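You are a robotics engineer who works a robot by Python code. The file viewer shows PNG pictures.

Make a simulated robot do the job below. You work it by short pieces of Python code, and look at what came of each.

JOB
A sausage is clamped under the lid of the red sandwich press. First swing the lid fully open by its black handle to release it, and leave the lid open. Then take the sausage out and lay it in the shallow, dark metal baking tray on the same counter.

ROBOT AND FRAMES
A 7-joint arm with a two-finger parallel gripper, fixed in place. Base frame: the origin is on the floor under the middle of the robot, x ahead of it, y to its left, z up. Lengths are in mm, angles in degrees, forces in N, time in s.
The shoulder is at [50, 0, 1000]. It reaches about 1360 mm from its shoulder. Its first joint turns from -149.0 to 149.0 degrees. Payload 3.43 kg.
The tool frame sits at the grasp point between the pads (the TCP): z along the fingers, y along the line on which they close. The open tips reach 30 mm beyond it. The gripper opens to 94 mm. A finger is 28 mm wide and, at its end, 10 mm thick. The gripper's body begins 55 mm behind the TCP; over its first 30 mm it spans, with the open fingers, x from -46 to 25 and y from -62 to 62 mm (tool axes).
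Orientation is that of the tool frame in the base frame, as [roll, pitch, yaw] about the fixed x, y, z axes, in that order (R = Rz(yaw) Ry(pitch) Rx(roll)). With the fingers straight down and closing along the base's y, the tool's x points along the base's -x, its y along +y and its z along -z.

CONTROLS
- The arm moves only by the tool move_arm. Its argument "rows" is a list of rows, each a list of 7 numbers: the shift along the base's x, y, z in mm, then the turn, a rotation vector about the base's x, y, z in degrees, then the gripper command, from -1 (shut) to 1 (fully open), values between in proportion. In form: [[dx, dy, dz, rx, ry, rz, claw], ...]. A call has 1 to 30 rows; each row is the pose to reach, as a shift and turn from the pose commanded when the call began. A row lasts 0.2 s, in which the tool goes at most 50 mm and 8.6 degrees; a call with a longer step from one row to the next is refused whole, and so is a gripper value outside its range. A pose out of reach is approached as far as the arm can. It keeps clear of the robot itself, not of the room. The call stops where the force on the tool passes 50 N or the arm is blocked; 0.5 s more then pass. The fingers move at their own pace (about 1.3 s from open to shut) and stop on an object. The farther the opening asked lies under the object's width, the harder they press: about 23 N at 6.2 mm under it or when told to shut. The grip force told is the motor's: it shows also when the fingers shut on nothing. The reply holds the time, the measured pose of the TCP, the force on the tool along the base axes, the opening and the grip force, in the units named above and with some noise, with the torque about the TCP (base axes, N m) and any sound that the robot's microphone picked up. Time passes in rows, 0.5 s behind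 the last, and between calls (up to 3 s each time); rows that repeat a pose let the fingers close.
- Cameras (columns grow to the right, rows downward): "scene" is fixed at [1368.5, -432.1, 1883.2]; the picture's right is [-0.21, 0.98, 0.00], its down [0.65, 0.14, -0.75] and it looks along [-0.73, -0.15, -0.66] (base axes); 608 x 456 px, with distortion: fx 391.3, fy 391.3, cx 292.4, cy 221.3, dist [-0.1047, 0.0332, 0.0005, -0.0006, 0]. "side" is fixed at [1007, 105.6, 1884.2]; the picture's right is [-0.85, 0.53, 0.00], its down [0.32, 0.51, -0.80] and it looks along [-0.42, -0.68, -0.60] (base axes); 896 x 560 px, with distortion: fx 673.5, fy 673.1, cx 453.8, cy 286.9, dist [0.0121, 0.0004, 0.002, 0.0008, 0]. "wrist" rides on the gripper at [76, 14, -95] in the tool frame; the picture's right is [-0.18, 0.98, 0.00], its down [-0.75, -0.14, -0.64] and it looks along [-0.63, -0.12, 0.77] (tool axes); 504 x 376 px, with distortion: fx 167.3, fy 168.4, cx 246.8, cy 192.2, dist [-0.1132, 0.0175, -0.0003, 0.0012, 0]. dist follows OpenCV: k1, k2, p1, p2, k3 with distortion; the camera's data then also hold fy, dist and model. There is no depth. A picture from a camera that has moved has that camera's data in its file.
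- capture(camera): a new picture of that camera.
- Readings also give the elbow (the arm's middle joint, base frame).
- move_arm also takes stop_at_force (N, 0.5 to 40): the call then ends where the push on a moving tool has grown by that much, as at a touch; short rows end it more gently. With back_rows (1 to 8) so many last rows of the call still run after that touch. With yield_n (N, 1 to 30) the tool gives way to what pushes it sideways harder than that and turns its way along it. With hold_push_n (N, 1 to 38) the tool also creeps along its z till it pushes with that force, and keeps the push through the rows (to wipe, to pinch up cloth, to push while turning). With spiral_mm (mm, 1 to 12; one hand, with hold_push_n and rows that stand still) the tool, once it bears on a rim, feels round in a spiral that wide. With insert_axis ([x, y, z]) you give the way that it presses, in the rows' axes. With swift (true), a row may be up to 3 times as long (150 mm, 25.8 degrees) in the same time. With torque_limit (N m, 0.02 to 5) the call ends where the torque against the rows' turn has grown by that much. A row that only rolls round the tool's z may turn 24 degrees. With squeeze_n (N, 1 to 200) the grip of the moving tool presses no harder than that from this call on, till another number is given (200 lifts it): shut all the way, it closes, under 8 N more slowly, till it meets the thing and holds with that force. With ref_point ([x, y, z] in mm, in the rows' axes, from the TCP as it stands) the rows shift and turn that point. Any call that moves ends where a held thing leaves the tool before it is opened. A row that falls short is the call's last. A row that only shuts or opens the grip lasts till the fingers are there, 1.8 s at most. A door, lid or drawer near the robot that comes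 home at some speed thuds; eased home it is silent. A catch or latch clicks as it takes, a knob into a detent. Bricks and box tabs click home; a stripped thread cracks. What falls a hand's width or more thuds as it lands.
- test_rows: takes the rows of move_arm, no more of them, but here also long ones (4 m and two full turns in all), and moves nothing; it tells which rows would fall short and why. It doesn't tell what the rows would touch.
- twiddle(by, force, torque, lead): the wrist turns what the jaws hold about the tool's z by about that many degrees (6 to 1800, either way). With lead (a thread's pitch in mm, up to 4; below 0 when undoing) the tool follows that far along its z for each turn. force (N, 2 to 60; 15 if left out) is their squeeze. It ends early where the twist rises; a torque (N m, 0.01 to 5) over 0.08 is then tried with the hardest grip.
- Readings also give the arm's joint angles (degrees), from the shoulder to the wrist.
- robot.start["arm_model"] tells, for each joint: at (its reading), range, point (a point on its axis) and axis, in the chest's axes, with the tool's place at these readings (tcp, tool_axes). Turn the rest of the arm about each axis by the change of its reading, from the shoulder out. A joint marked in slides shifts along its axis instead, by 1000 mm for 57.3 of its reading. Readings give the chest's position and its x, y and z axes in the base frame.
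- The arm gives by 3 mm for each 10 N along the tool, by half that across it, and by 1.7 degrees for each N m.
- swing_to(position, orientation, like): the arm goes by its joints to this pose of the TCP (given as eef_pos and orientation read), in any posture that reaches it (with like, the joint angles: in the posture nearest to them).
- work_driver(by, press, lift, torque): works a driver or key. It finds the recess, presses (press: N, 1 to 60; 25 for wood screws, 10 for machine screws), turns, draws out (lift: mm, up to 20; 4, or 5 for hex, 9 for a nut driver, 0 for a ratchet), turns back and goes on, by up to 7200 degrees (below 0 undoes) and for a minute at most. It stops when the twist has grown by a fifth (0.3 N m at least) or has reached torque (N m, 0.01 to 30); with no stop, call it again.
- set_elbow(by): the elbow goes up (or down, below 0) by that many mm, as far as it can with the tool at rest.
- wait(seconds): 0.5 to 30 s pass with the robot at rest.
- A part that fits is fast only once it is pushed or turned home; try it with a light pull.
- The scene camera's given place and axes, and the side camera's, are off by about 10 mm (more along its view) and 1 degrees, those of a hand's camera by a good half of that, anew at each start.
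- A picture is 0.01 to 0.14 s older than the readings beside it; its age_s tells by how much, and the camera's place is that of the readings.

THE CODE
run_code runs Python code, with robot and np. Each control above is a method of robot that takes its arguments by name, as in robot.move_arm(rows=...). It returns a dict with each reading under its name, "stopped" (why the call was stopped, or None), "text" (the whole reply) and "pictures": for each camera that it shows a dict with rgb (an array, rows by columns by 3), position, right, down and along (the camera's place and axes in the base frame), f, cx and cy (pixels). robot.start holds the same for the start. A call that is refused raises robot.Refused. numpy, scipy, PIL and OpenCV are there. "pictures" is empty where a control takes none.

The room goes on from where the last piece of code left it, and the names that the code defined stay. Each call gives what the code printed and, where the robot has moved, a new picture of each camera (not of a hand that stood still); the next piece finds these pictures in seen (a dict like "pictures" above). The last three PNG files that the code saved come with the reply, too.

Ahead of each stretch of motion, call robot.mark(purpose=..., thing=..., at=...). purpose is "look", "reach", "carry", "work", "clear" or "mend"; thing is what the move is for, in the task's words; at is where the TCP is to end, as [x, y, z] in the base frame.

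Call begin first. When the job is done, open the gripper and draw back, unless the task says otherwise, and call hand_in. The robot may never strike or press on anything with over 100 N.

Request:
begin()

```text
The code runs in /workdir/runs/start0.
t: 0.0
eef_pos: [963.7, -191.1, 1136.5]
orientation: [-180.0, 0.0, -180.0]
ft_force: [0.1, 0.4, 0.1]
ft_torque: [0.0, 0.04, -0.01]
opening: 94.0
gripper_force: 0.0
joint angles: [11.8, 109.9, 15.9, 12.3, 0.0, -109.9, -11.8]
elbow: [871.2, -171.5, 1304.4]
chest position: [0.6, -0.3, 1000.1]
chest axes: [[1.0, 0.0, 0.0], [0.0, 1.0, 0.0], [0.0, 0.0, 1.0]]
at 0 s; pictures: scene, wrist, side
```

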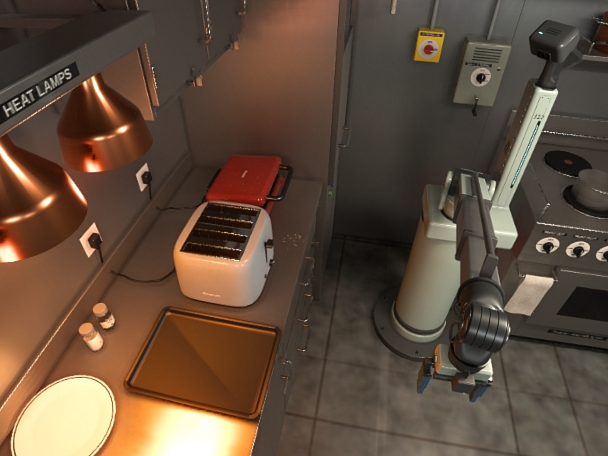

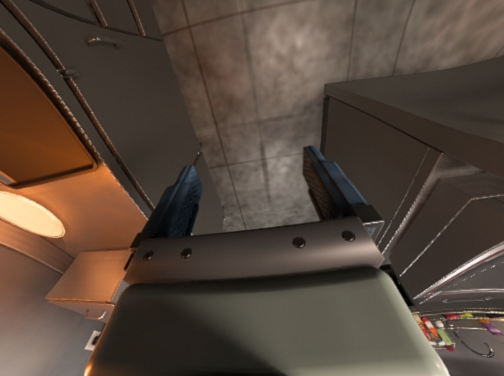

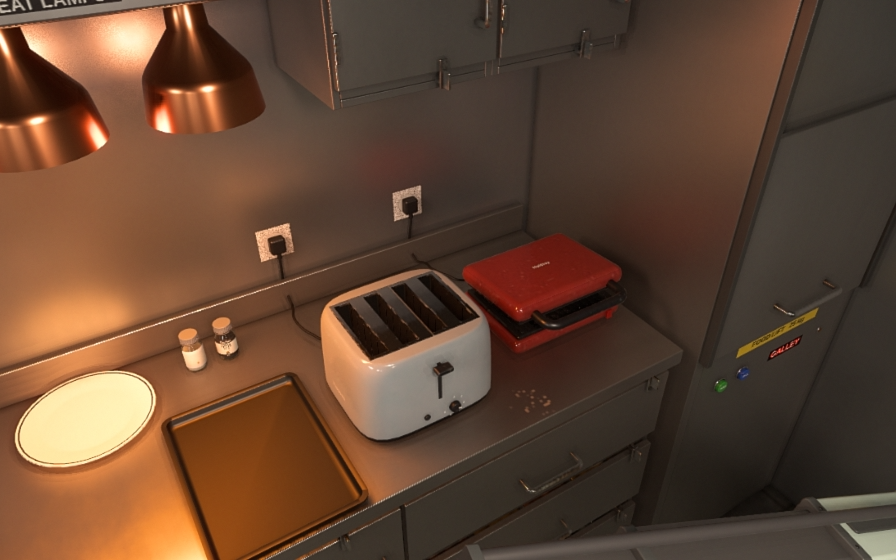

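```python
import cv2, json
from PIL import Image
st=robot.start
print(st.keys())
print(st['arm_model'])
for k,p in st['pictures'].items():
    print(k,{a:b for a,b in p.items() if a!='rgb'})
def crop(p,box,s,name):
    im=Image.fromarray(p['rgb'] if isinstance(p,dict) else p).crop(box)
    im=im.resize((im.width*s,im.height*s),Image.BICUBIC); im.save(name)
crop(st['pictures']['side'],(440,210,660,370),5,'a.png')
crop(st['pictures']['scene'],(180,135,320,245),8,'b.png')
```

```text
dict_keys(['stopped', 'text', 't', 'eef_pos', 'orientation', 'ft_force', 'ft_torque', 'opening', 'gripper_force', 'joint angles', 'elbow', 'chest position', 'chest axes', 'pictures', 'arm_model'])
{'at': [11.79, 109.85, 15.88, 12.3, 0.0, -109.85, -11.79], 'range': [[-147.0, 147.0], [38.0, 138.0], [0.0, 19.0], [0.0, 19.0], [-164.0, 164.0], [-115.0, 115.0], [-172.0, 172.0]], 'point': [[50.0, 0.0, -130.0], [50.0, 0.0, 0.0], [655.1, -126.3, 223.2], [871.2, -171.4, 302.9], [871.2, -171.4, 302.9], [963.3, -190.7, 336.9], [963.3, -190.7, 271.9]], 'axis': [[0.0, 0.0, -1.0], [-0.2043, -0.9789, 0.0], [0.9207, -0.1922, 0.3396], [0.9207, -0.1922, 0.3396], [0.9207, -0.1922, 0.3396], [-0.2044, -0.9789, 0.0001], [0.0, -0.0001, -1.0]], 'slides': [False, False, True, True, False, False, False], 'tcp': [963.3, -190.7, 136.9], 'tool_axes': [[-1.0, 0.0, 0.0], [0.0, 1.0, -0.0001], [0.0, -0.0001, -1.0]]}
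scene {'position': array([1368.5, -432.1, 1883.2]), 'right': array([-0.2069,  0.9784,  0.    ]), 'down': array([ 0.6481,  0.1371, -0.7491]), 'along': array([-0.7329, -0.155 , -0.6625]), 'f': 391.3, 'cx': 292.4, 'cy': 221.3, 'fy': 391.3, 'dist': array([-0.1047,  0.0332,  0.0005, -0.0006,  0.    ]), 'model': 'radial', 'age_s': 0.136}
wrist {'position': array([ 885.9, -175.1, 1232.9]), 'right': array([ 1.826e-01,  9.832e-01, -6.000e-04]), 'down': array([ 0.7538, -0.1396,  0.6421]), 'along': array([ 0.6313, -0.1176, -0.7666]), 'f': 167.3, 'cx': 246.8, 'cy': 192.2, 'fy': 168.4, 'dist': array([-0.1132,  0.0175, -0.0003,  0.0012,  0.    ]), 'model': 'radial', 'age_s': 0.128}
side {'position': array([1007. ,  105.6, 1884.2]), 'right': array([-0.8496,  0.5274,  0.    ]), 'down': array([ 0.3178,  0.512 , -0.798 ]), 'along': array([-0.4209, -0.678 , -0.6026]), 'f': 673.5, 'cx': 453.8, 'cy': 286.9, 'fy': 673.1, 'dist': array([0.0121, 0.0004, 0.002 , 0.0008, 0.    ]), 'model': 'radial', 'age_s': 0.124}
at 0 s; pictures: a.png, b.png
```

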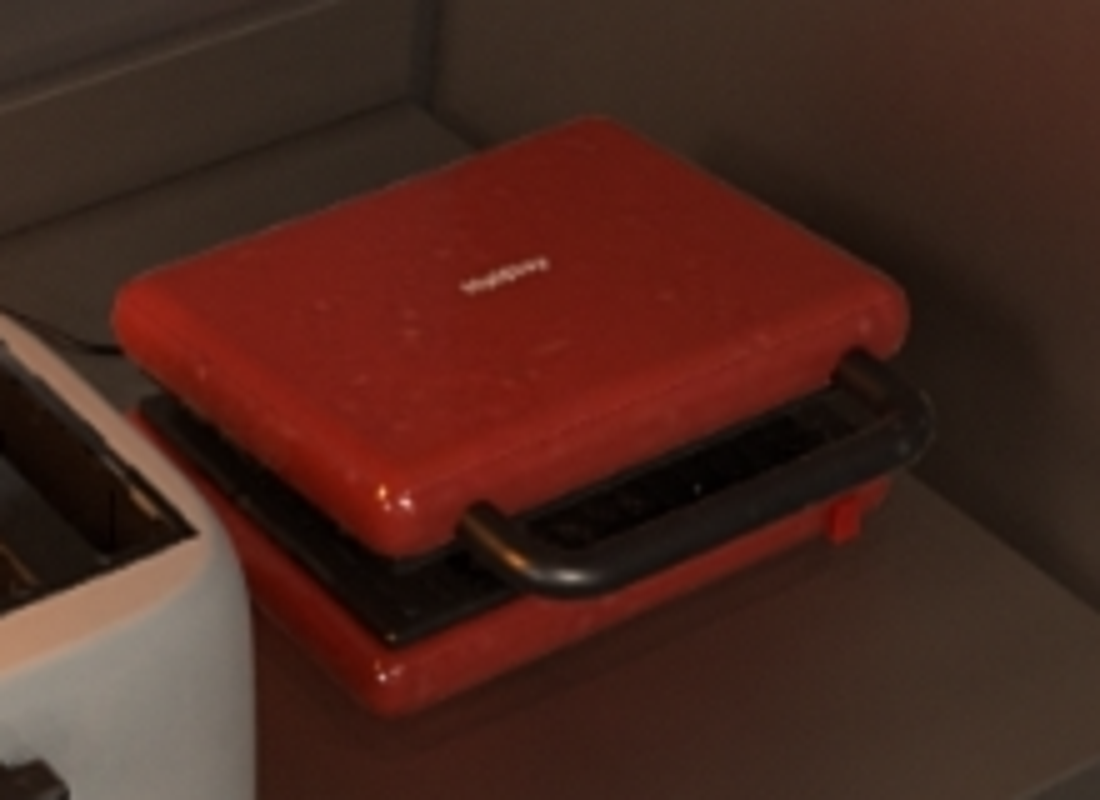

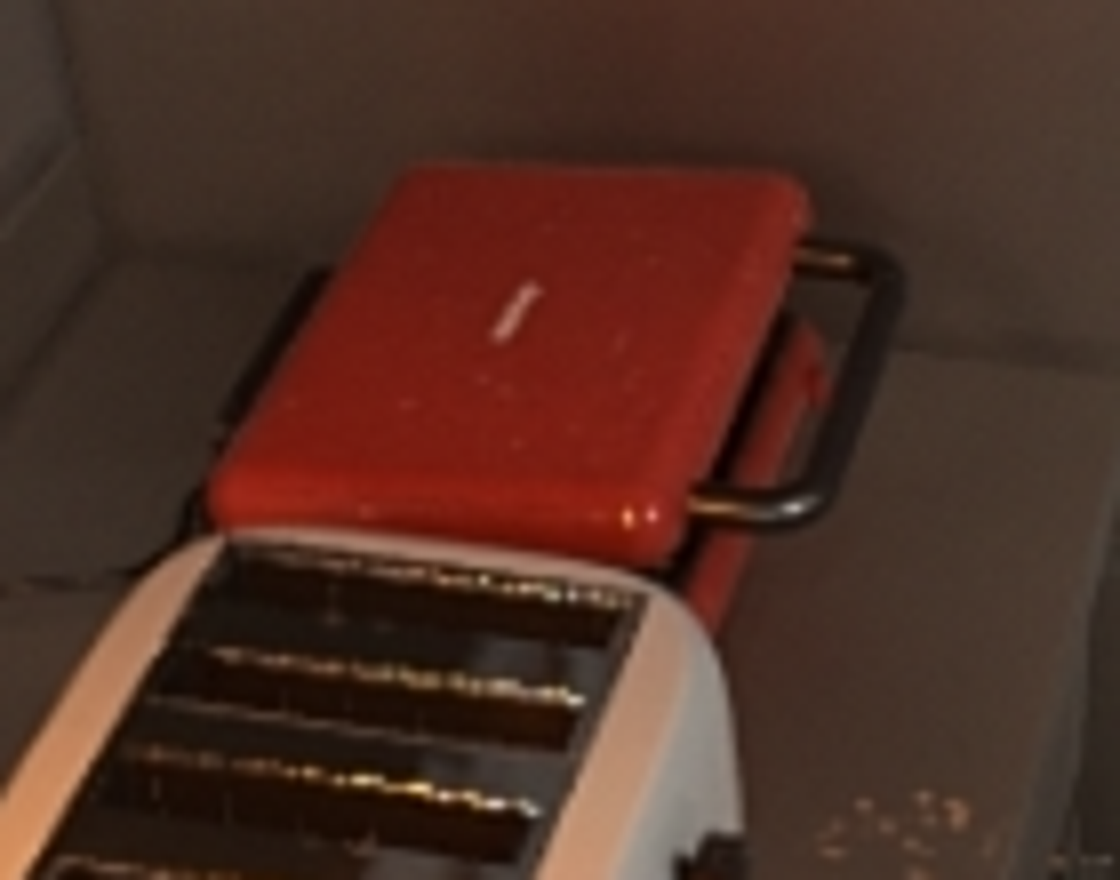

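```python
from scipy.spatial.transform import Rotation as Ro
np.set_printoptions(precision=1,suppress=True,linewidth=160)
def K(p): return np.array([[p['f'],0,p['cx']],[0,p.get('fy',p['f']),p['cy']],[0,0,1]])
def RC(p): return np.array([p['right'],p['down'],p['along']])
def ray(p,uv):
    x=cv2.undistortPointsIter(np.array([[uv]],float),K(p),np.array(p['dist']),None,None,(3,100,1e-9))[0,0]
    d=RC(p).T@np.array([x[0],x[1],1]); return np.array(p['position'],float),d/np.linalg.norm(d)
def proj(p,X):
    X=np.atleast_2d(np.array(X,float)); c=(X-p['position'])@RC(p).T
    return cv2.projectPoints(c,np.zeros(3),np.zeros(3),K(p),np.array(p['dist']))[0][:,0]
def tri(*obs):
    A=np.zeros((3,3));b=np.zeros(3);rs=[ray(p,uv) for p,uv in obs]
    for o,d in rs:
        M=np.eye(3)-np.outer(d,d);A+=M;b+=M@o
    X=np.linalg.solve(A,b)
    return X,[round(float(np.linalg.norm(np.cross(X-o,d))),1) for o,d in rs]
def onz(p,uv,z):
    o,d=ray(p,uv); return o+d*(z-o[2])/d[2]
S0=st['pictures']['scene'];D0=st['pictures']['side'];W0=st['pictures']['wrist']
a=lambda x,y:(440+(x+.5)/5-.5,210+(y+.5)/5-.5)
b=lambda x,y:(180+(x+.5)/8-.5,135+(y+.5)/8-.5)
for n,pa,pb in [('logo',a(505,275),b(517,312)),('hroot near',a(472,522),b(692,503)),('hroot far',a(848,368),b(798,253)),('hcorner near',a(565,577),b(805,505)),('hcorner far',a(915,425),b(888,272)),('latch',a(843,520),b(815,388)),('back corner counter',a(415,105),b(105,258))]:
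    print(n,*tri((D0,pa),(S0,pb)))
for n,pa,pb in [('counter corner',(682,351),(321,182)),('tray bl',(292,374),(166,307)),('tray fl',(367,495),(280,327)),('tray br',(163,425),(124,385)),('salt',(189,335),(86,328)),('pepper',(221,324),(100,308)),('crumbs',(532,401),(293,239)),('plug',(410,205),(147,177)),('plug2',(277,245),(95,240)),('toast a',(331,306),(180,251)),('toast b',(371,360),(240,261)),('toast c',(479,316),(261,210)),('toast d',(432,272),(208,203)),('cab corner',(335,108),(155,120))]:
    print(n,*tri((D0,pa),(S0,pb)))
crop(D0,(0,0,896,560),2,'a.png');crop(S0,(0,0,608,456),3,'b.png')
```

```text
logo [ 153.  -882.4  988.8] [10.9, 10.9]
hroot near [ 259.8 -764.7  968.5] [11.1, 11.1]
hroot far [  43.5 -765.   967.4] [11.9, 11.9]
hcorner near [ 250.7 -712.5  969.8] [10.3, 10.3]
hcorner far [  47.9 -716.4  966.5] [10.7, 10.7]
latch [  34.9 -759.7  876.2] [11.2, 11.2]
back corner counter [  -53.9 -1216.1   838.4] [14.4, 14.4]
counter corner [ -47.1 -596.9  846.3] [13.1, 13.1]
tray bl [ 746.1 -964.9  873.9] [11.7, 11.7]
tray fl [ 746.  -597.   884.5] [11.3, 11.3]
tray br [1011.3 -965.9  872.8] [13.0, 13.0]
salt [  906.9 -1123.6   940.3] [10.9, 10.9]
pepper [  839.1 -1117.2   946. ] [11.4, 11.4]
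crumbs [ 348.2 -642.   859.2] [11.6, 11.6]
plug [  317.5 -1209.7  1038.7] [12.0, 12.0]
plug2 [  665.  -1208.9  1039.6] [11.6, 11.6]
toast a [ 656.  -921.  1048.6] [8.7, 8.7]
toast b [ 659.5 -732.8 1052.6] [8.2, 8.2]
toast c [ 424.6 -735.4 1050.8] [7.8, 7.8]
toast d [ 420.7 -923.6 1043.3] [10.3, 10.3]
cab corner [ 597.7 -934.6 1443.9] [7.1, 7.1]
at 0 s; pictures: a.png, b.png
```

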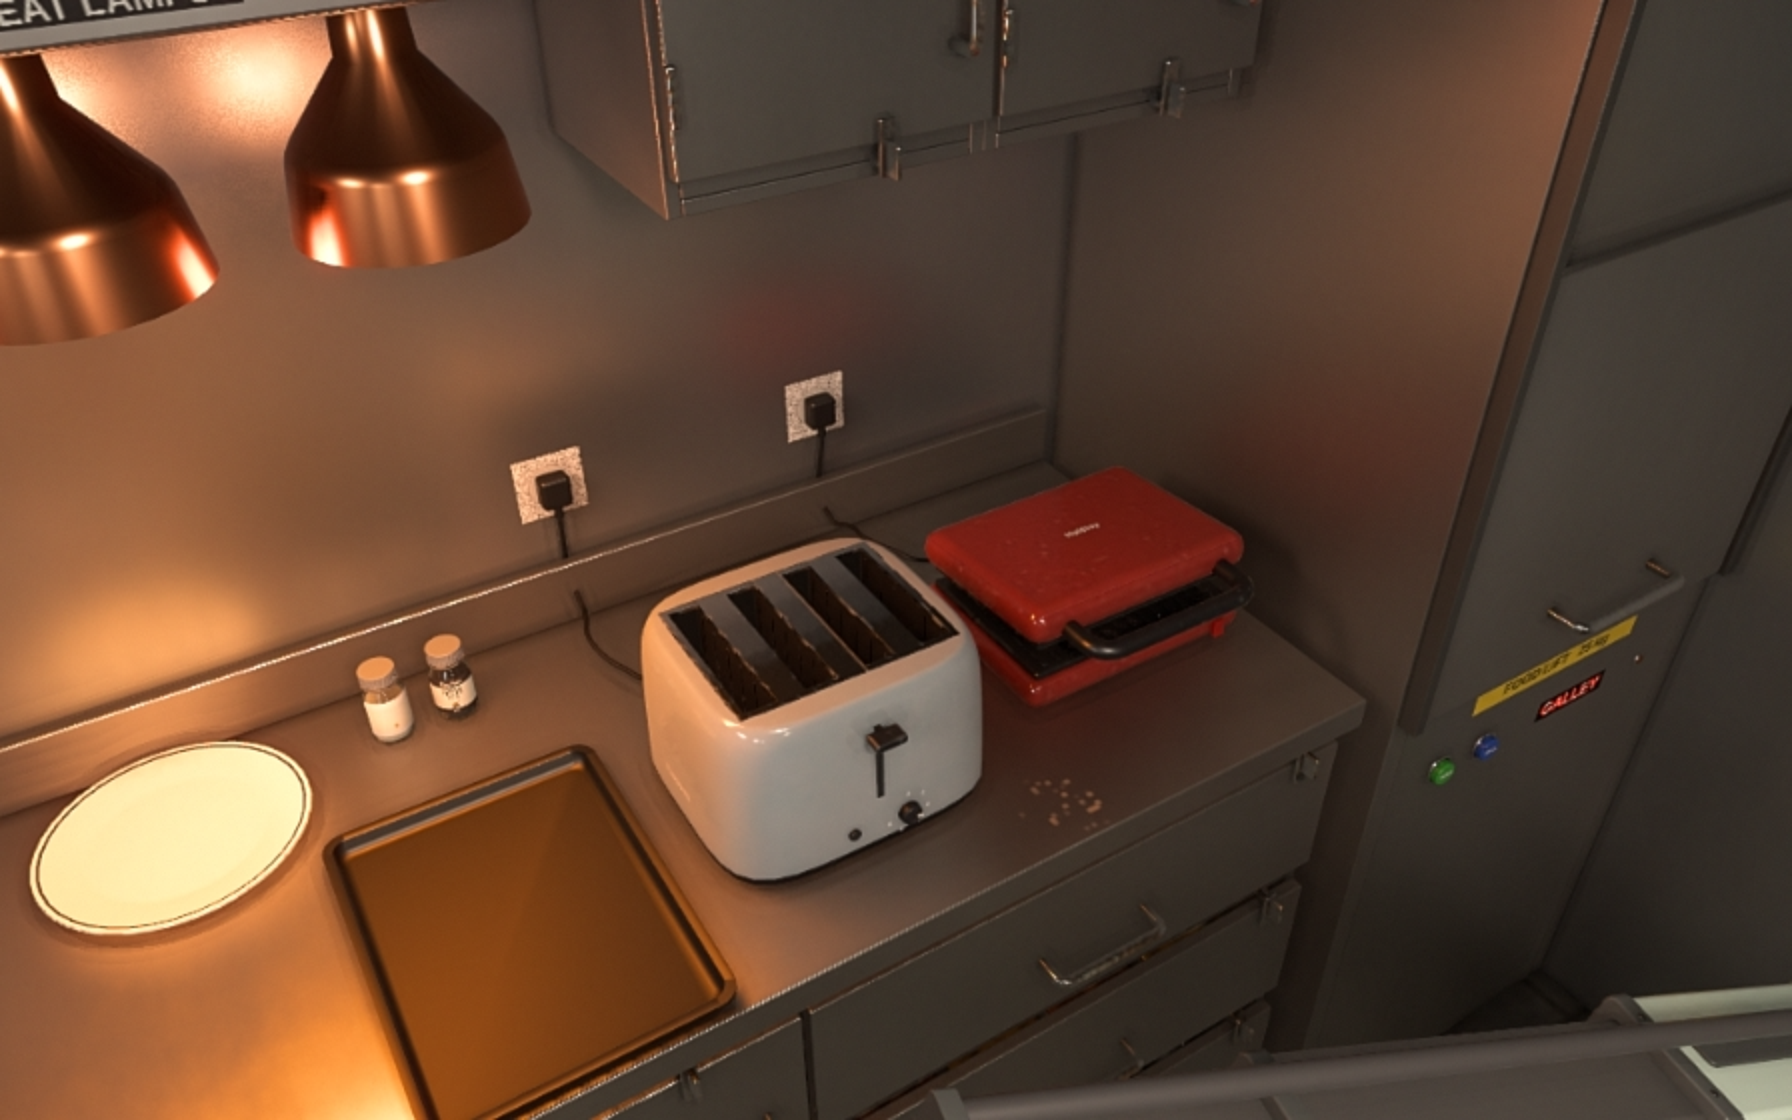

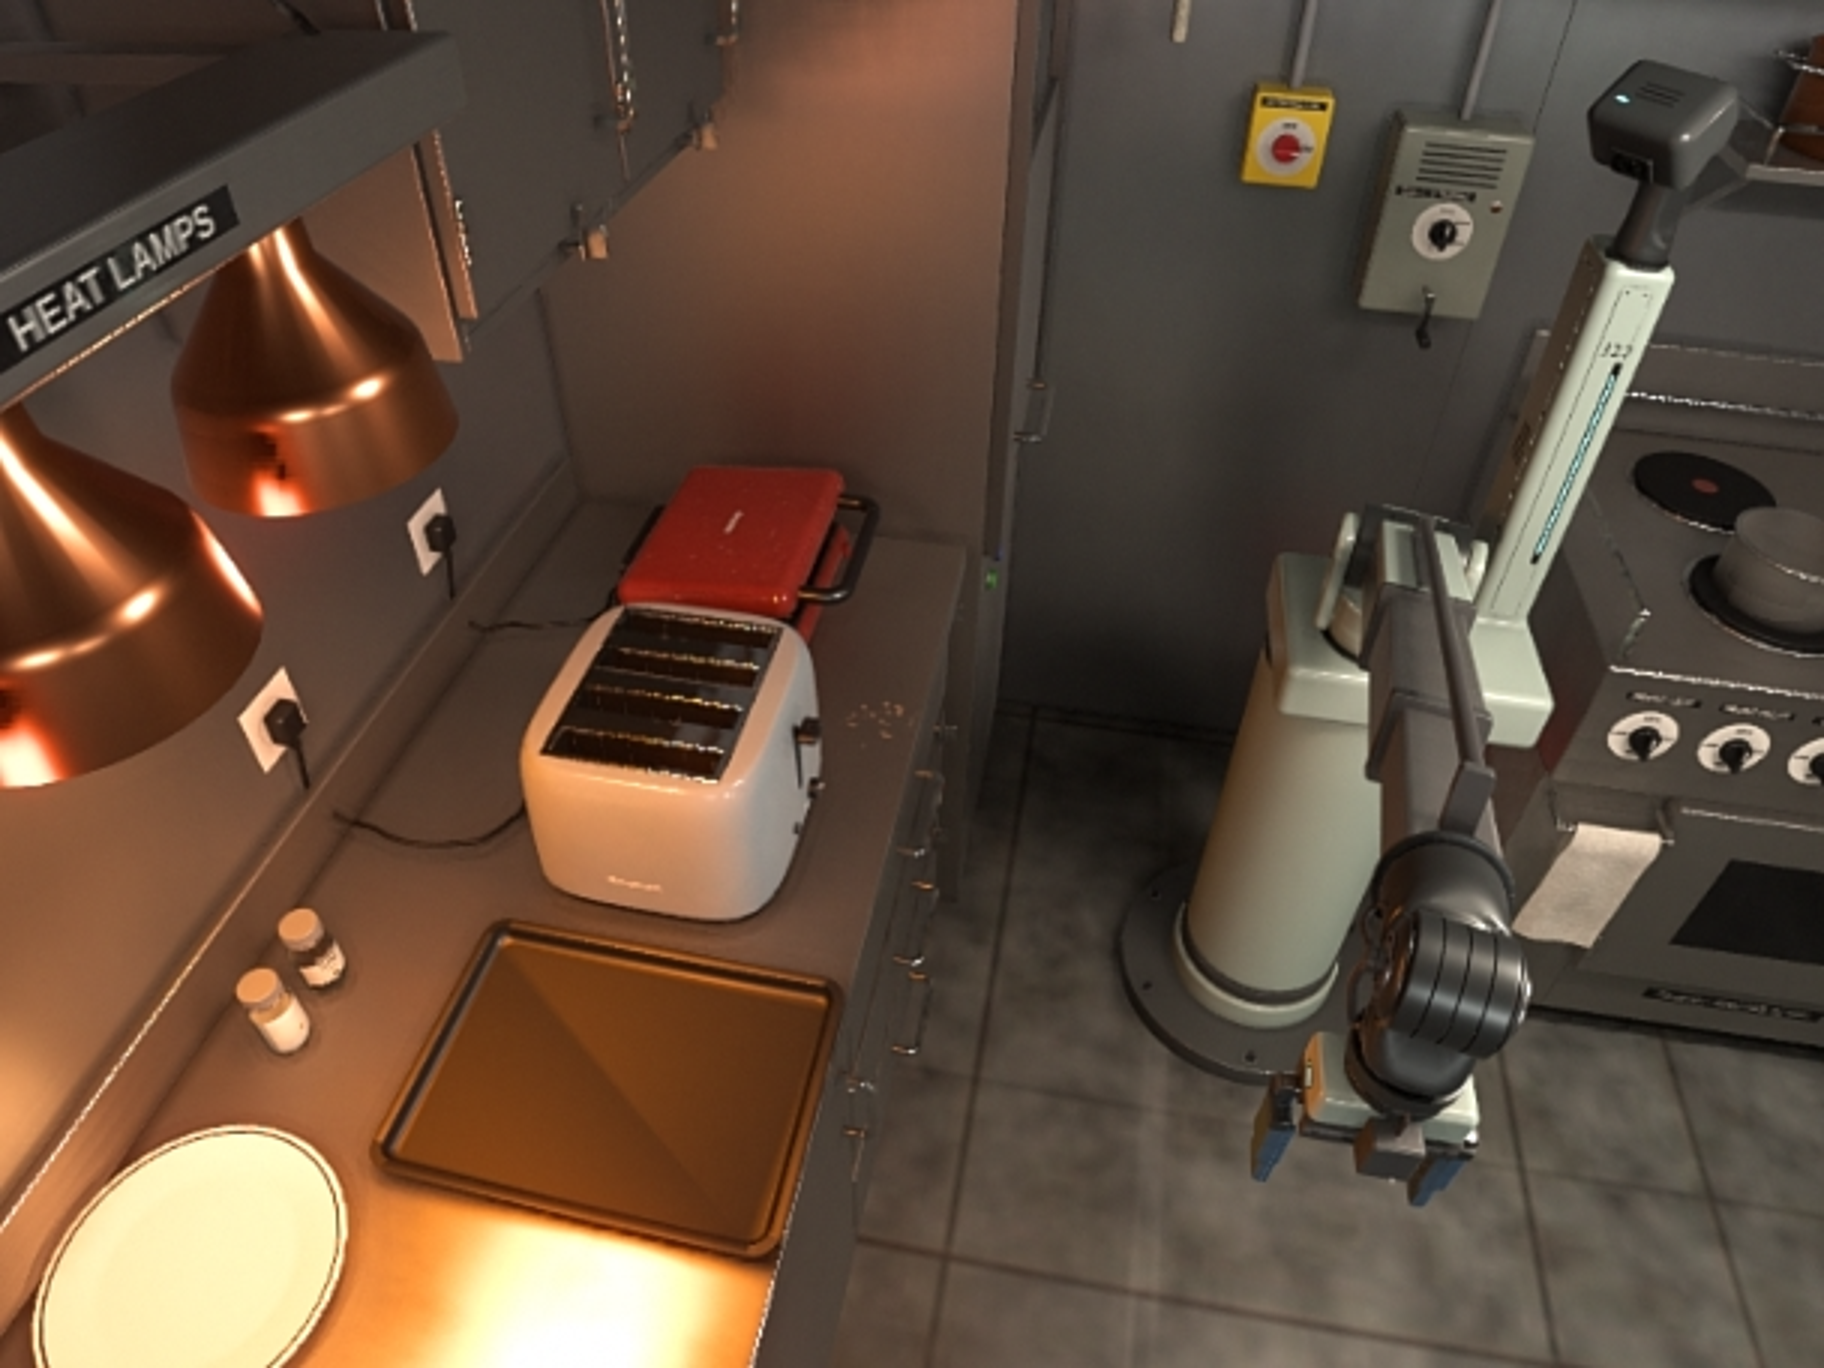

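```python
def avg(cam,n=8):
    ps=[robot.capture(camera=cam)['pictures'][cam] for _ in range(n)]
    p=dict(ps[-1]); p['rgb']=np.mean([q['rgb'].astype(float) for q in ps],0)
    for k in ('position','right','down','along'): p[k]=np.mean([q[k] for q in ps],0)
    return p
def show(p,box,s,name,g=0.6,marks=None,grid=None):
    im=np.asarray(p['rgb'],float)[box[1]:box[3],box[0]:box[2]]/255
    im=np.clip(cv2.resize(im,None,fx=s,fy=s,interpolation=cv2.INTER_CUBIC),0,1)**g
    im=np.ascontiguousarray((im*255).astype(np.uint8))
    if marks is not None:
        for m in marks:
            cv2.circle(im,(int(round((m[0]-box[0]+.5)*s-.5)),int(round((m[1]-box[1]+.5)*s-.5))),2,(0,255,0),-1)
    Image.fromarray(im).save(name)
S0=avg('scene');D0=avg('side')
show(D0,(450,220,640,365),7,'a.png',0.5);show(S0,(190,140,310,230),10,'b.png',0.5);show(S0,(360,280,530,420),7,'c.png',0.6)
```

```text
at 0 s; pictures: a.png, b.png, c.png
```

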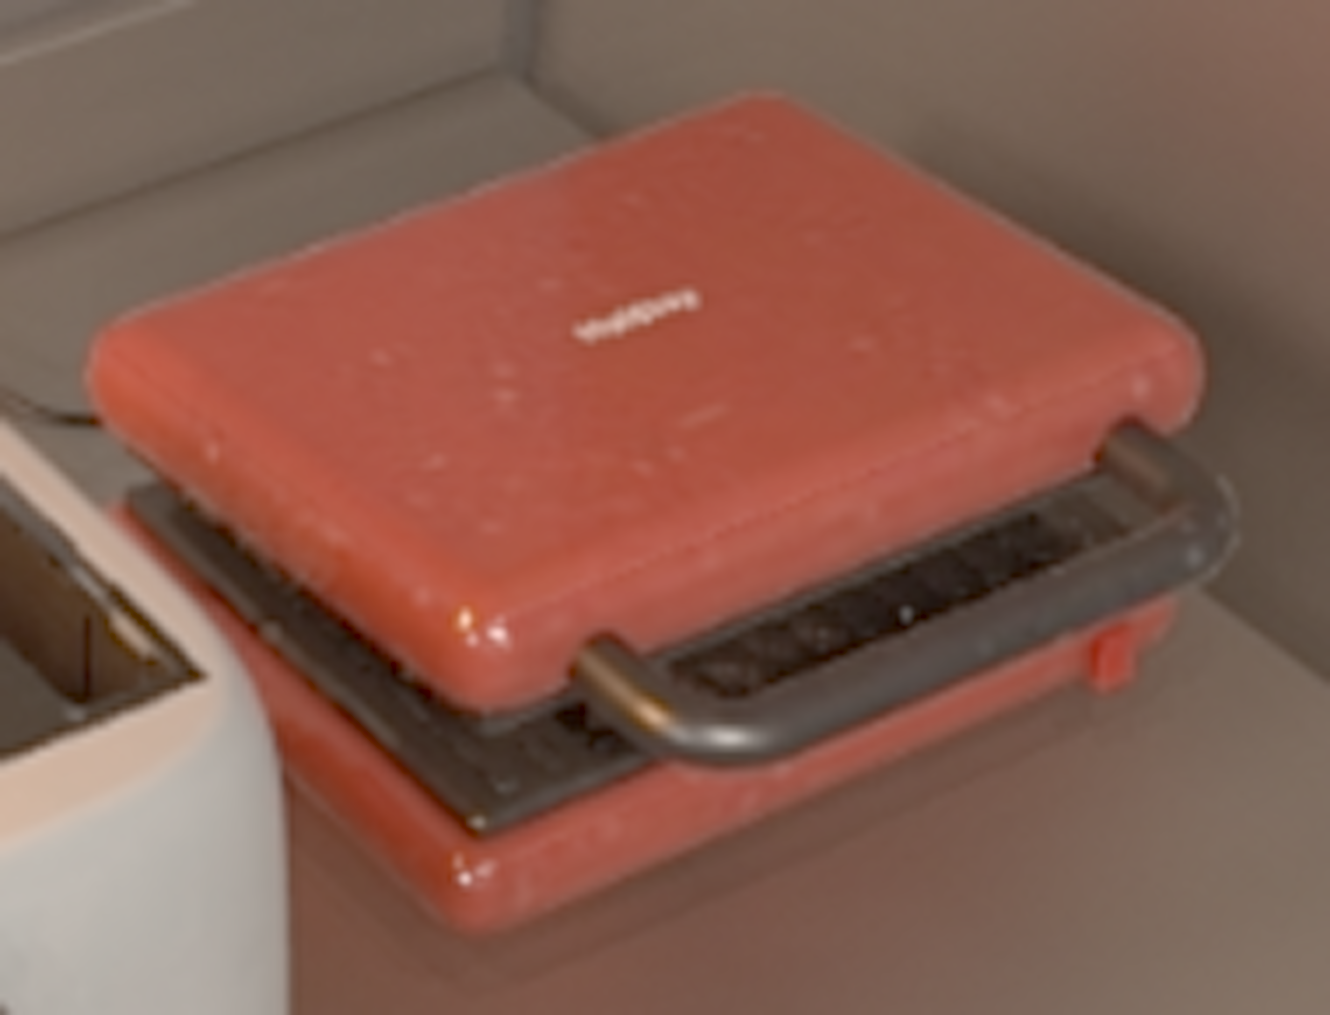

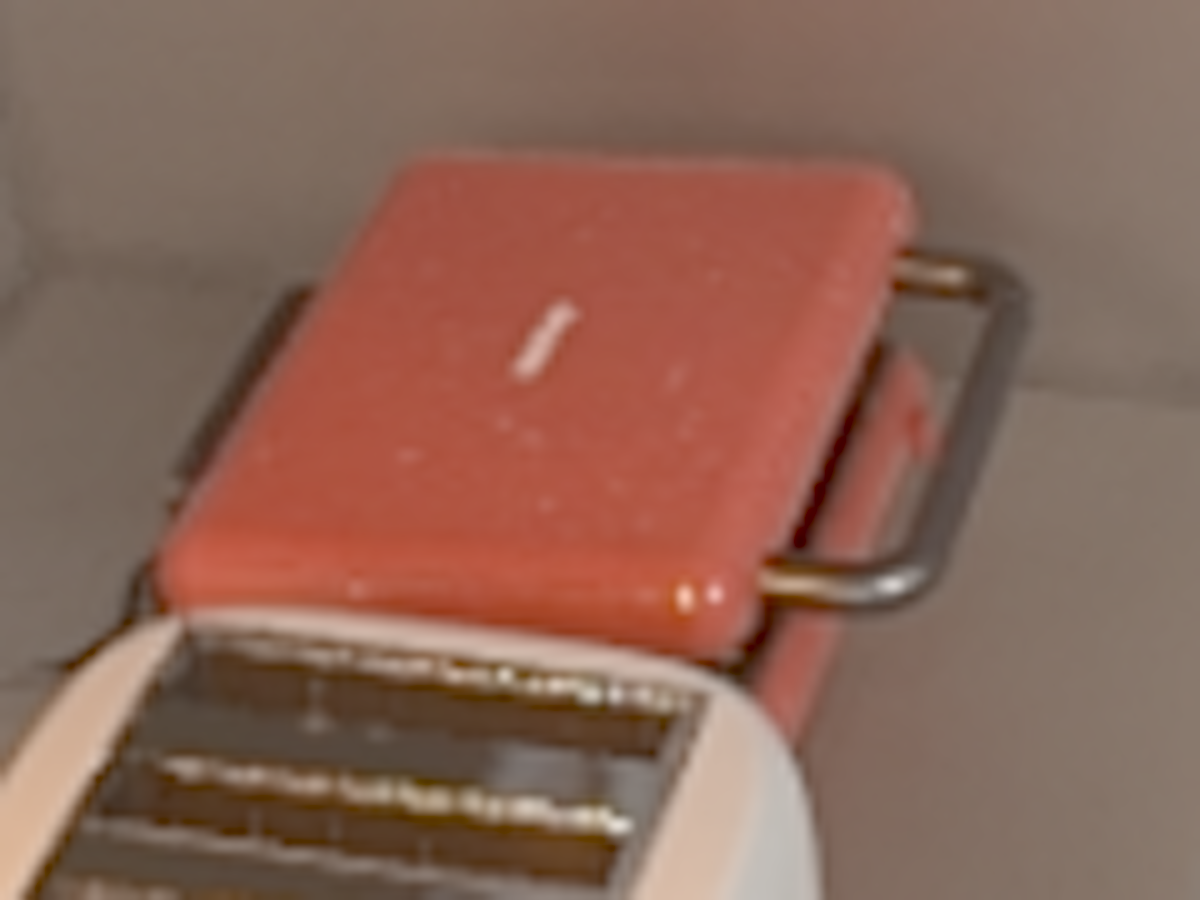

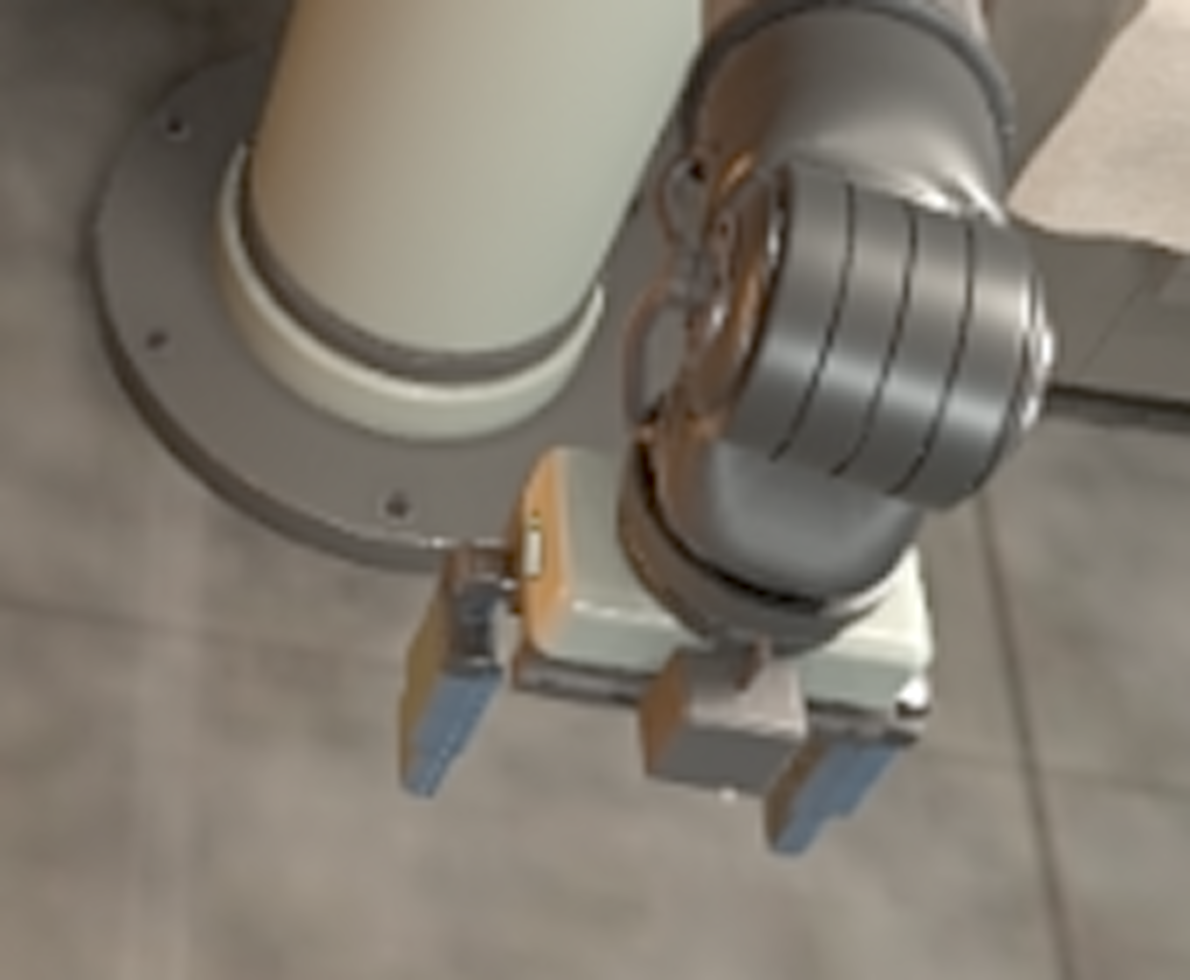

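```python
from scipy.ndimage import map_coordinates, gaussian_filter
from scipy.optimize import least_squares
def edgepts(p,A,B,n=25,w=3,mode='grad'):
    g=gaussian_filter(np.asarray(p['rgb'],float).mean(2),0.7)
    A=np.array(A,float);B=np.array(B,float);t=(B-A)/np.linalg.norm(B-A);nn=np.array([-t[1],t[0]])
    s=np.arange(-w,w+.01,.1);profs=[];cs=[]
    for f in np.linspace(0,1,n):
        c=A+(B-A)*f
        pr=np.mean([map_coordinates(g,[(c+k*t)[1]+s*nn[1],(c+k*t)[0]+s*nn[0]],order=3,mode='nearest') for k in (-2,-1,0,1,2)],0)
        profs.append(np.gradient(pr) if mode=='grad' else (-pr if mode=='dark' else pr));cs.append(c)
    profs=np.array(profs)
    if mode=='grad':
        m=profs.mean(0); profs*=np.sign(m[np.argmax(abs(m))])
    return np.array([c+nn*s[np.argmax(pr)] for c,pr in zip(cs,profs)])
d2=lambda x,y:((x+.5)/2-.5,(y+.5)/2-.5)
s3=lambda x,y:((x+.5)/3-.5,(y+.5)/3-.5)
L={'side':[(0,d2(1040,412),d2(640,545),'grad'),(0,d2(1345,712),d2(760,1000),'grad'),(2,d2(1075,150),d2(1052,440),'dark'),(2,d2(1600,20),d2(1410,660),'grad'),(1,d2(1255,618),d2(1355,693),'grad'),(0,d2(1220,95),d2(1020,140),'grad'),(0,d2(480,598),d2(20,744),'bright'),(2,d2(1628,20),d2(1428,720),'dark'),(1,d2(565,143),d2(660,212),'grad'),(2,d2(805,1020),d2(812,1110),'dark')],
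'scene':[(0,s3(1030,730),s3(995,950),'dark'),(0,s3(990,1000),s3(935,1350),'dark'),(2,s3(1013,20),s3(985,520),'grad'),(1,s3(870,1240),s3(1150,1280),'dark'),(0,s3(962,560),s3(850,960),'grad'),(2,s3(1575,20),s3(1530,180),'dark'),(1,s3(1580,1020),s3(1810,1050),'dark'),(0,s3(560,465),s3(320,780),'grad'),(0,s3(1670,1060),s3(1760,1340),'dark'),(2,s3(542,300),s3(570,450),'dark')]}
P={'side':D0,'scene':S0};EP={}
for c in L:
    EP[c]=[(ax,edgepts(P[c],A,B,mode=m)) for ax,A,B,m in L[c]]
    show(P[c],(0,0,P[c]['rgb'].shape[1],P[c]['rgb'].shape[0]),2 if c=='side' else 3,c+'.png',0.6,np.vstack([e for _,e in EP[c]]))
```

```text
at 0 s; pictures: side.png, scene.png
```

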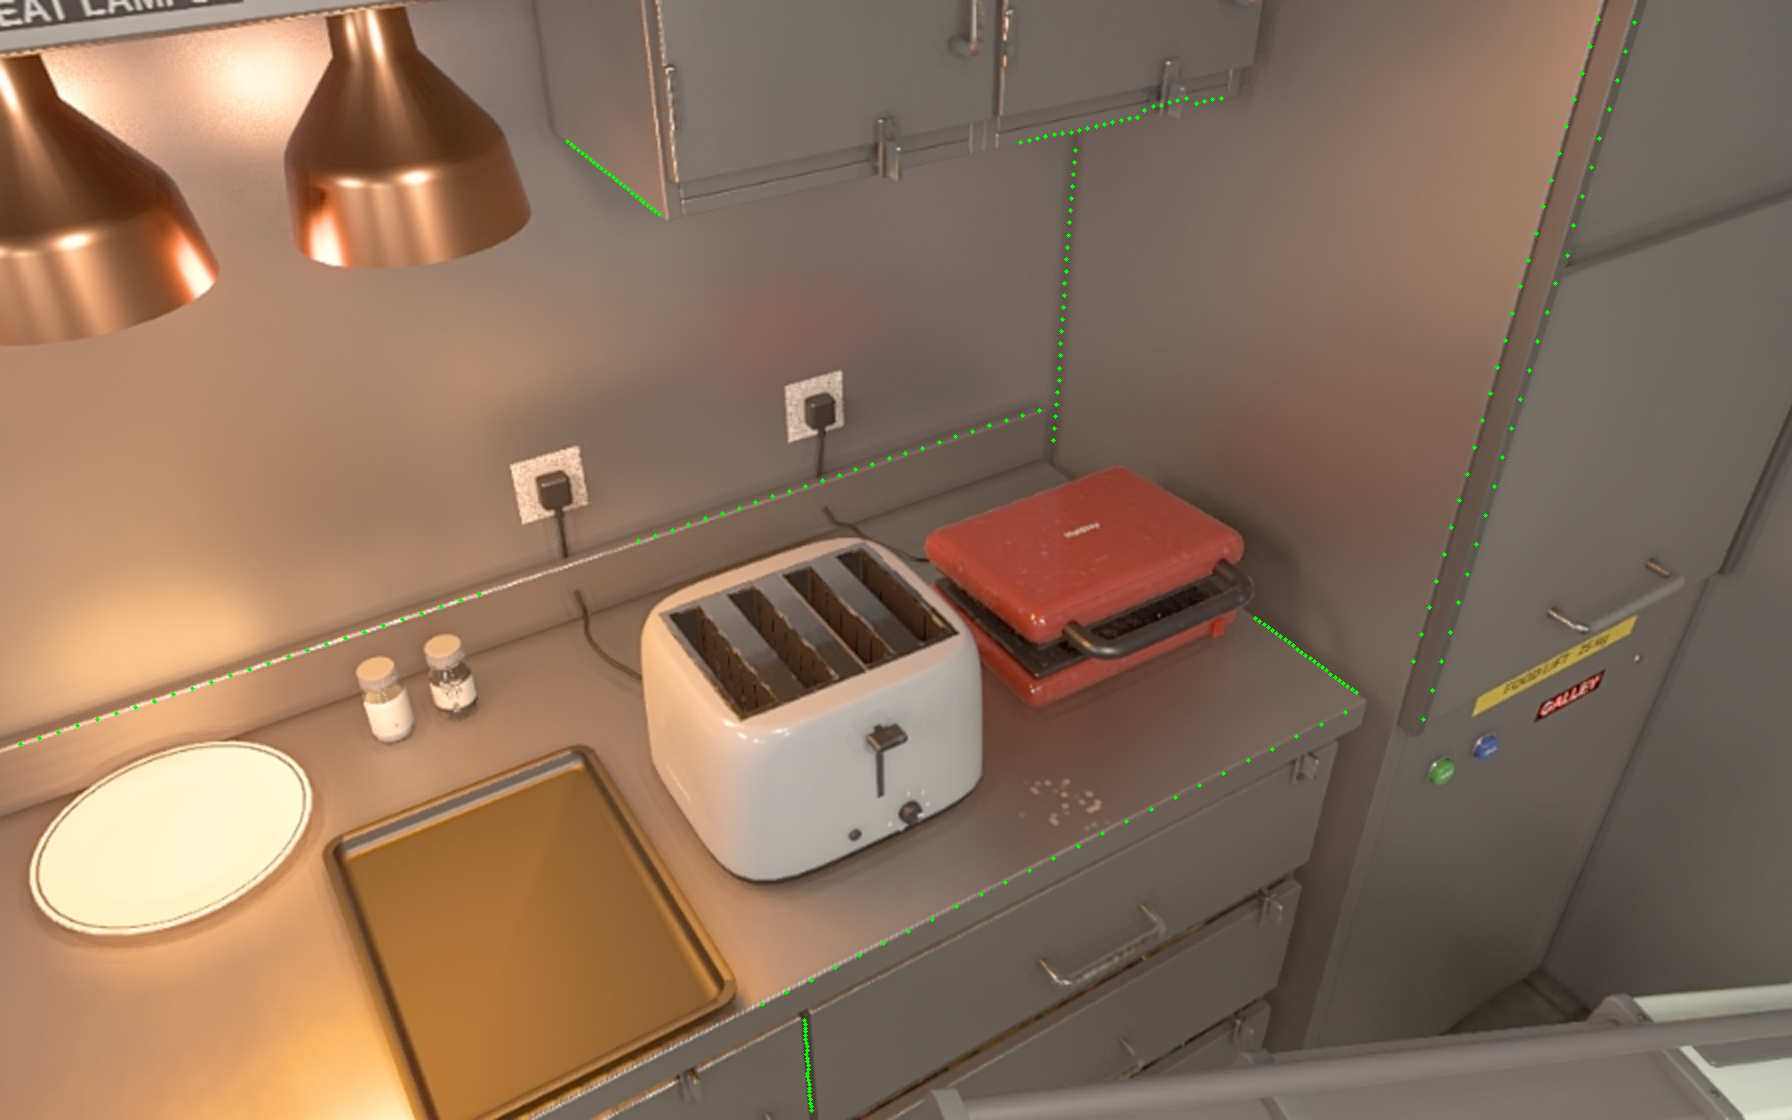

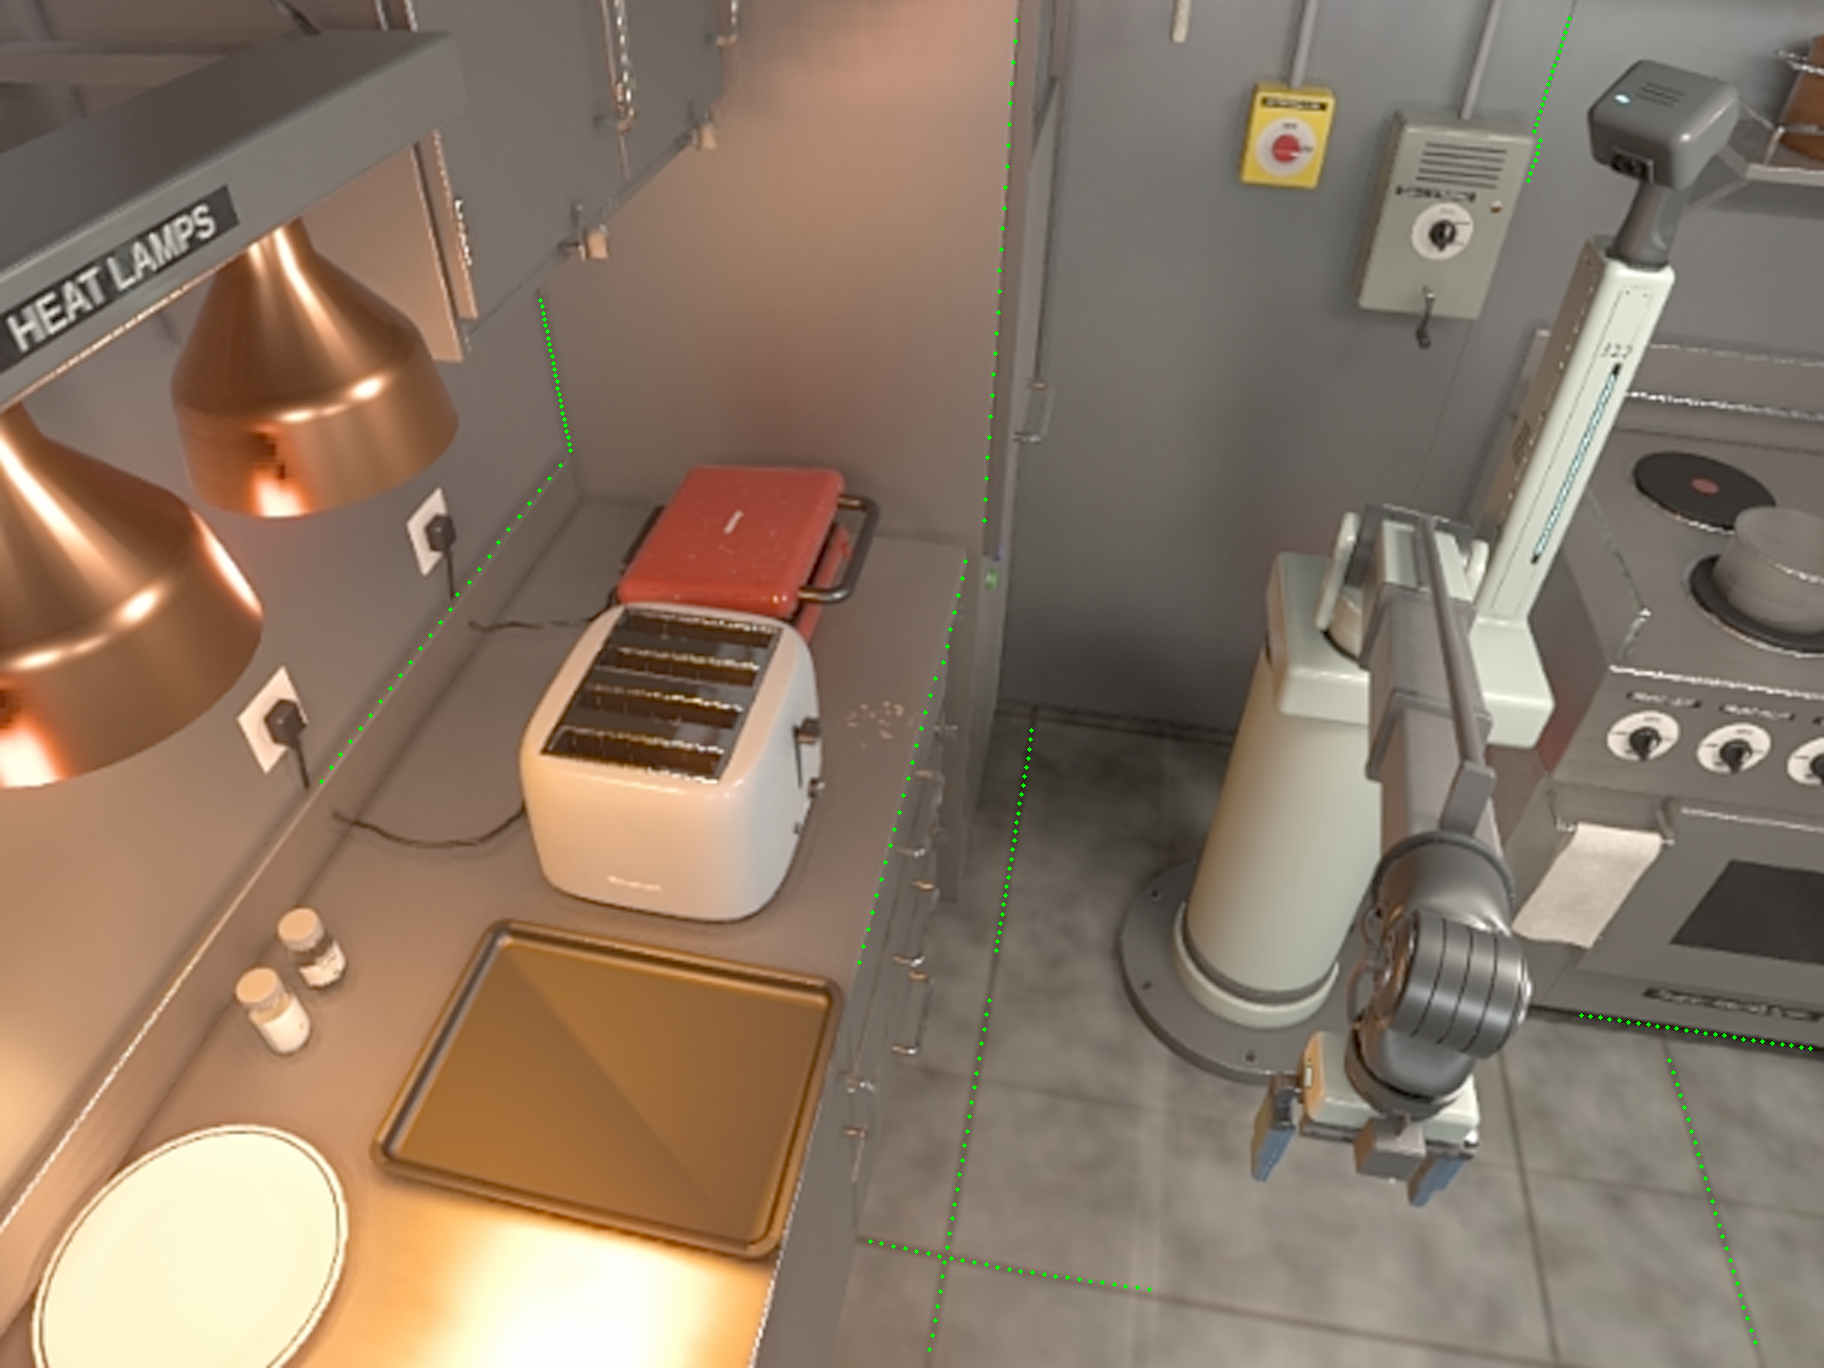

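```python
a7=lambda x,y:(450+(x+.5)/7-.5,220+(y+.5)/7-.5)
b10=lambda x,y:(190+(x+.5)/10-.5,140+(y+.5)/10-.5)
c7=lambda x,y:(360+(x+.5)/7-.5,280+(y+.5)/7-.5)
pairs={'logo':(a7(637,316),b10(545,341)),'logoL':(a7(582,333),b10(523,373)),'logoR':(a7(692,298),b10(567,310)),'sp1':(a7(436,461),b10(547,503)),'sp2':(a7(382,357),b10(408,455)),'sp3':(a7(706,415),b10(676,376)),'sp4':(a7(212,449),b10(358,589)),
'hrootN':(a7(592,655),b10(762,580)),'hrootF':(a7(1117,441),b10(897,268)),'tab':(a7(1110,660),b10(917,432)),
'toa':(d2(664,613),s3(540,753)),'tob':(d2(742,719),s3(720,782)),'toc':(d2(959,633),s3(783,629)),'tod':(d2(864,543),s3(624,611)),
'salt':(d2(376,668),s3(257,985)),'pep':(d2(442,646),s3(299,923)),'sockA':(d2(510,464),s3(238,719)),'sockB':(d2(580,446),s3(283,667)),'sockC':(d2(523,524),s3(267,772)),'sockD':(d2(785,386),s3(408,522)),'sockE':(d2(842,371),s3(441,488)),'sockF':(d2(789,442),s3(424,575)),
'cc':(d2(1364,701),s3(966,547)),'green':(d2(1441,771),s3(991,579)),'cab':(d2(668,217),s3(462,362))}
def adj(p,x):
    q=dict(p);Rm=Ro.from_rotvec(np.radians(x[3:6])).as_matrix()
    q['position']=np.array(p['position'])+x[:3]
    for k in('right','down','along'):
        v=np.array(p[k]);q[k]=Rm@v/np.linalg.norm(v)
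    return q
def rays(p,uv):
    x=cv2.undistortPointsIter(np.array(uv,float)[:,None,:],K(p),np.array(p['dist']),None,None,(3,100,1e-9))[:,0]
    d=np.c_[x,np.ones(len(x))]@RC(p); return d/np.linalg.norm(d,axis=1)[:,None]
def lineres(p,ax,e,yaw):
    v=Ro.from_euler('z',yaw,degrees=True).as_matrix()[:,ax]
    d=rays(p,e);n=np.cross(v,d.mean(0));n/=np.linalg.norm(n);return d@n*p['f']
known=[('scene',c7(421,790),np.array([963.7+14,-191.1-52,1136.5-30])),('scene',c7(792,850),np.array([963.7+14,-191.1+52,1136.5-30]))]
def res(x):
    Q={'side':adj(D0,x[:6]),'scene':adj(S0,x[6:12])};r=[]
    for i in(0,6): r+=list(x[i:i+3]/8)+list(x[i+3:i+6]/.7)
    for c in Q:
        for ax,e in EP[c]: r+=list(lineres(Q[c],ax,e,x[12])/.7)
    for n,(pa,pb) in pairs.items():
        X,_=tri((Q['side'],pa),(Q['scene'],pb))
        r+=list((proj(Q['side'],X)[0]-pa)/.5)+list((proj(Q['scene'],X)[0]-pb)/.5)
    for c,uv,X in known: r+=list((proj(Q[c],X)[0]-uv)/1.5)
    return np.array(r)
sol=least_squares(res,np.zeros(13),loss='soft_l1');xc=sol.x
with np.printoptions(precision=2): print(xc, np.sqrt(np.diag(np.linalg.inv(sol.jac.T@sol.jac))))
D=adj(D0,xc[:6]);S=adj(S0,xc[6:12])
for n,(pa,pb) in pairs.items(): print(n,*tri((D,pa),(S,pb)))
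for c,uv,X in known: print(proj(S,X),uv)
for n,pa,pb in [('hcN',a7(735,735),b10(895,583)),('hcF',a7(1210,515),b10(1005,290)),('tray bl',(292,374),(166,307)),('tray fl',(367,495),(280,327)),('tray br',(163,425),(124,385)),('crumbs',(532,401),(293,239))]: print(n,*tri((D,pa),(S,pb)))
```

```text
[ 0.45  0.28 -3.2  -0.69  0.24 -0.15  1.71  4.99  2.02 -0.09 -0.27 -0.1  -0.09] [5.74 7.05 5.89 0.09 0.11 0.45 4.15 4.65 5.83 0.13 0.13 0.46 0.46]
logo [ 158.9 -879.1  998.7] [0.2, 0.2]
logoL [ 179.4 -881.9  997.5] [0.5, 0.5]
logoR [ 138.3 -876.1 1000.2] [0.2, 0.2]
sp1 [ 265.6 -844.8 1002.5] [0.0, 0.0]
sp2 [ 240.7 -908.4  996.5] [0.8, 0.8]
sp3 [ 177.7 -819.5 1002.5] [0.3, 0.3]
sp4 [ 309.1 -906.3  985.9] [0.2, 0.2]
hrootN [ 264.6 -763.3  978.4] [0.4, 0.4]
hrootF [  52.  -761.6  978.7] [0.2, 0.2]
tab [  43.  -756.9  888.1] [0.7, 0.7]
toa [ 655.7 -920.7 1055.9] [0.4, 0.4]
tob [ 662.5 -731.  1063.9] [0.4, 0.4]
toc [ 427.9 -733.5 1060.1] [0.4, 0.4]
tod [ 424.6 -921.5 1053.2] [1.2, 1.2]
salt [  909.3 -1120.5   956.2] [0.2, 0.2]
pep [  839.3 -1116.5   959.6] [0.8, 0.8]
sockA [  705.7 -1221.3  1089.7] [0.2, 0.2]
sockB [  623.2 -1223.7  1085.9] [0.2, 0.2]
sockC [  705.1 -1219.3  1010.8] [0.9, 0.9]
sockD [  360.3 -1219.3  1090. ] [0.7, 0.7]
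sockE [  281.2 -1217.4  1088.6] [0.1, 0.1]
sockF [  358.7 -1221.5  1008.5] [0.4, 0.4]
cc [ -29.3 -590.9  865.1] [0.7, 0.7]
green [-181.  -564.3  697.1] [0.4, 0.4]
cab [ 599.4 -933.9 1449.5] [0.4, 0.4]
[[420.7 392.6]] (419.7142857142857, 392.42857142857144)
[[472.1 401.1]] (472.7142857142857, 401.0)
hcN [ 245.3 -717.   970. ] [0.9, 0.9]
hcF [  55.2 -715.4  977.7] [1.4, 1.4]
tray bl [ 748.  -962.7  885.8] [0.9, 0.9]
tray fl [ 749.5 -596.4  895.4] [1.6, 1.6]
tray br [1011.6 -964.5  884.6] [2.6, 2.6]
crumbs [ 355.2 -640.   871.1] [1.0, 1.0]
at 0 s; pictures: none, as the robot has not moved
```

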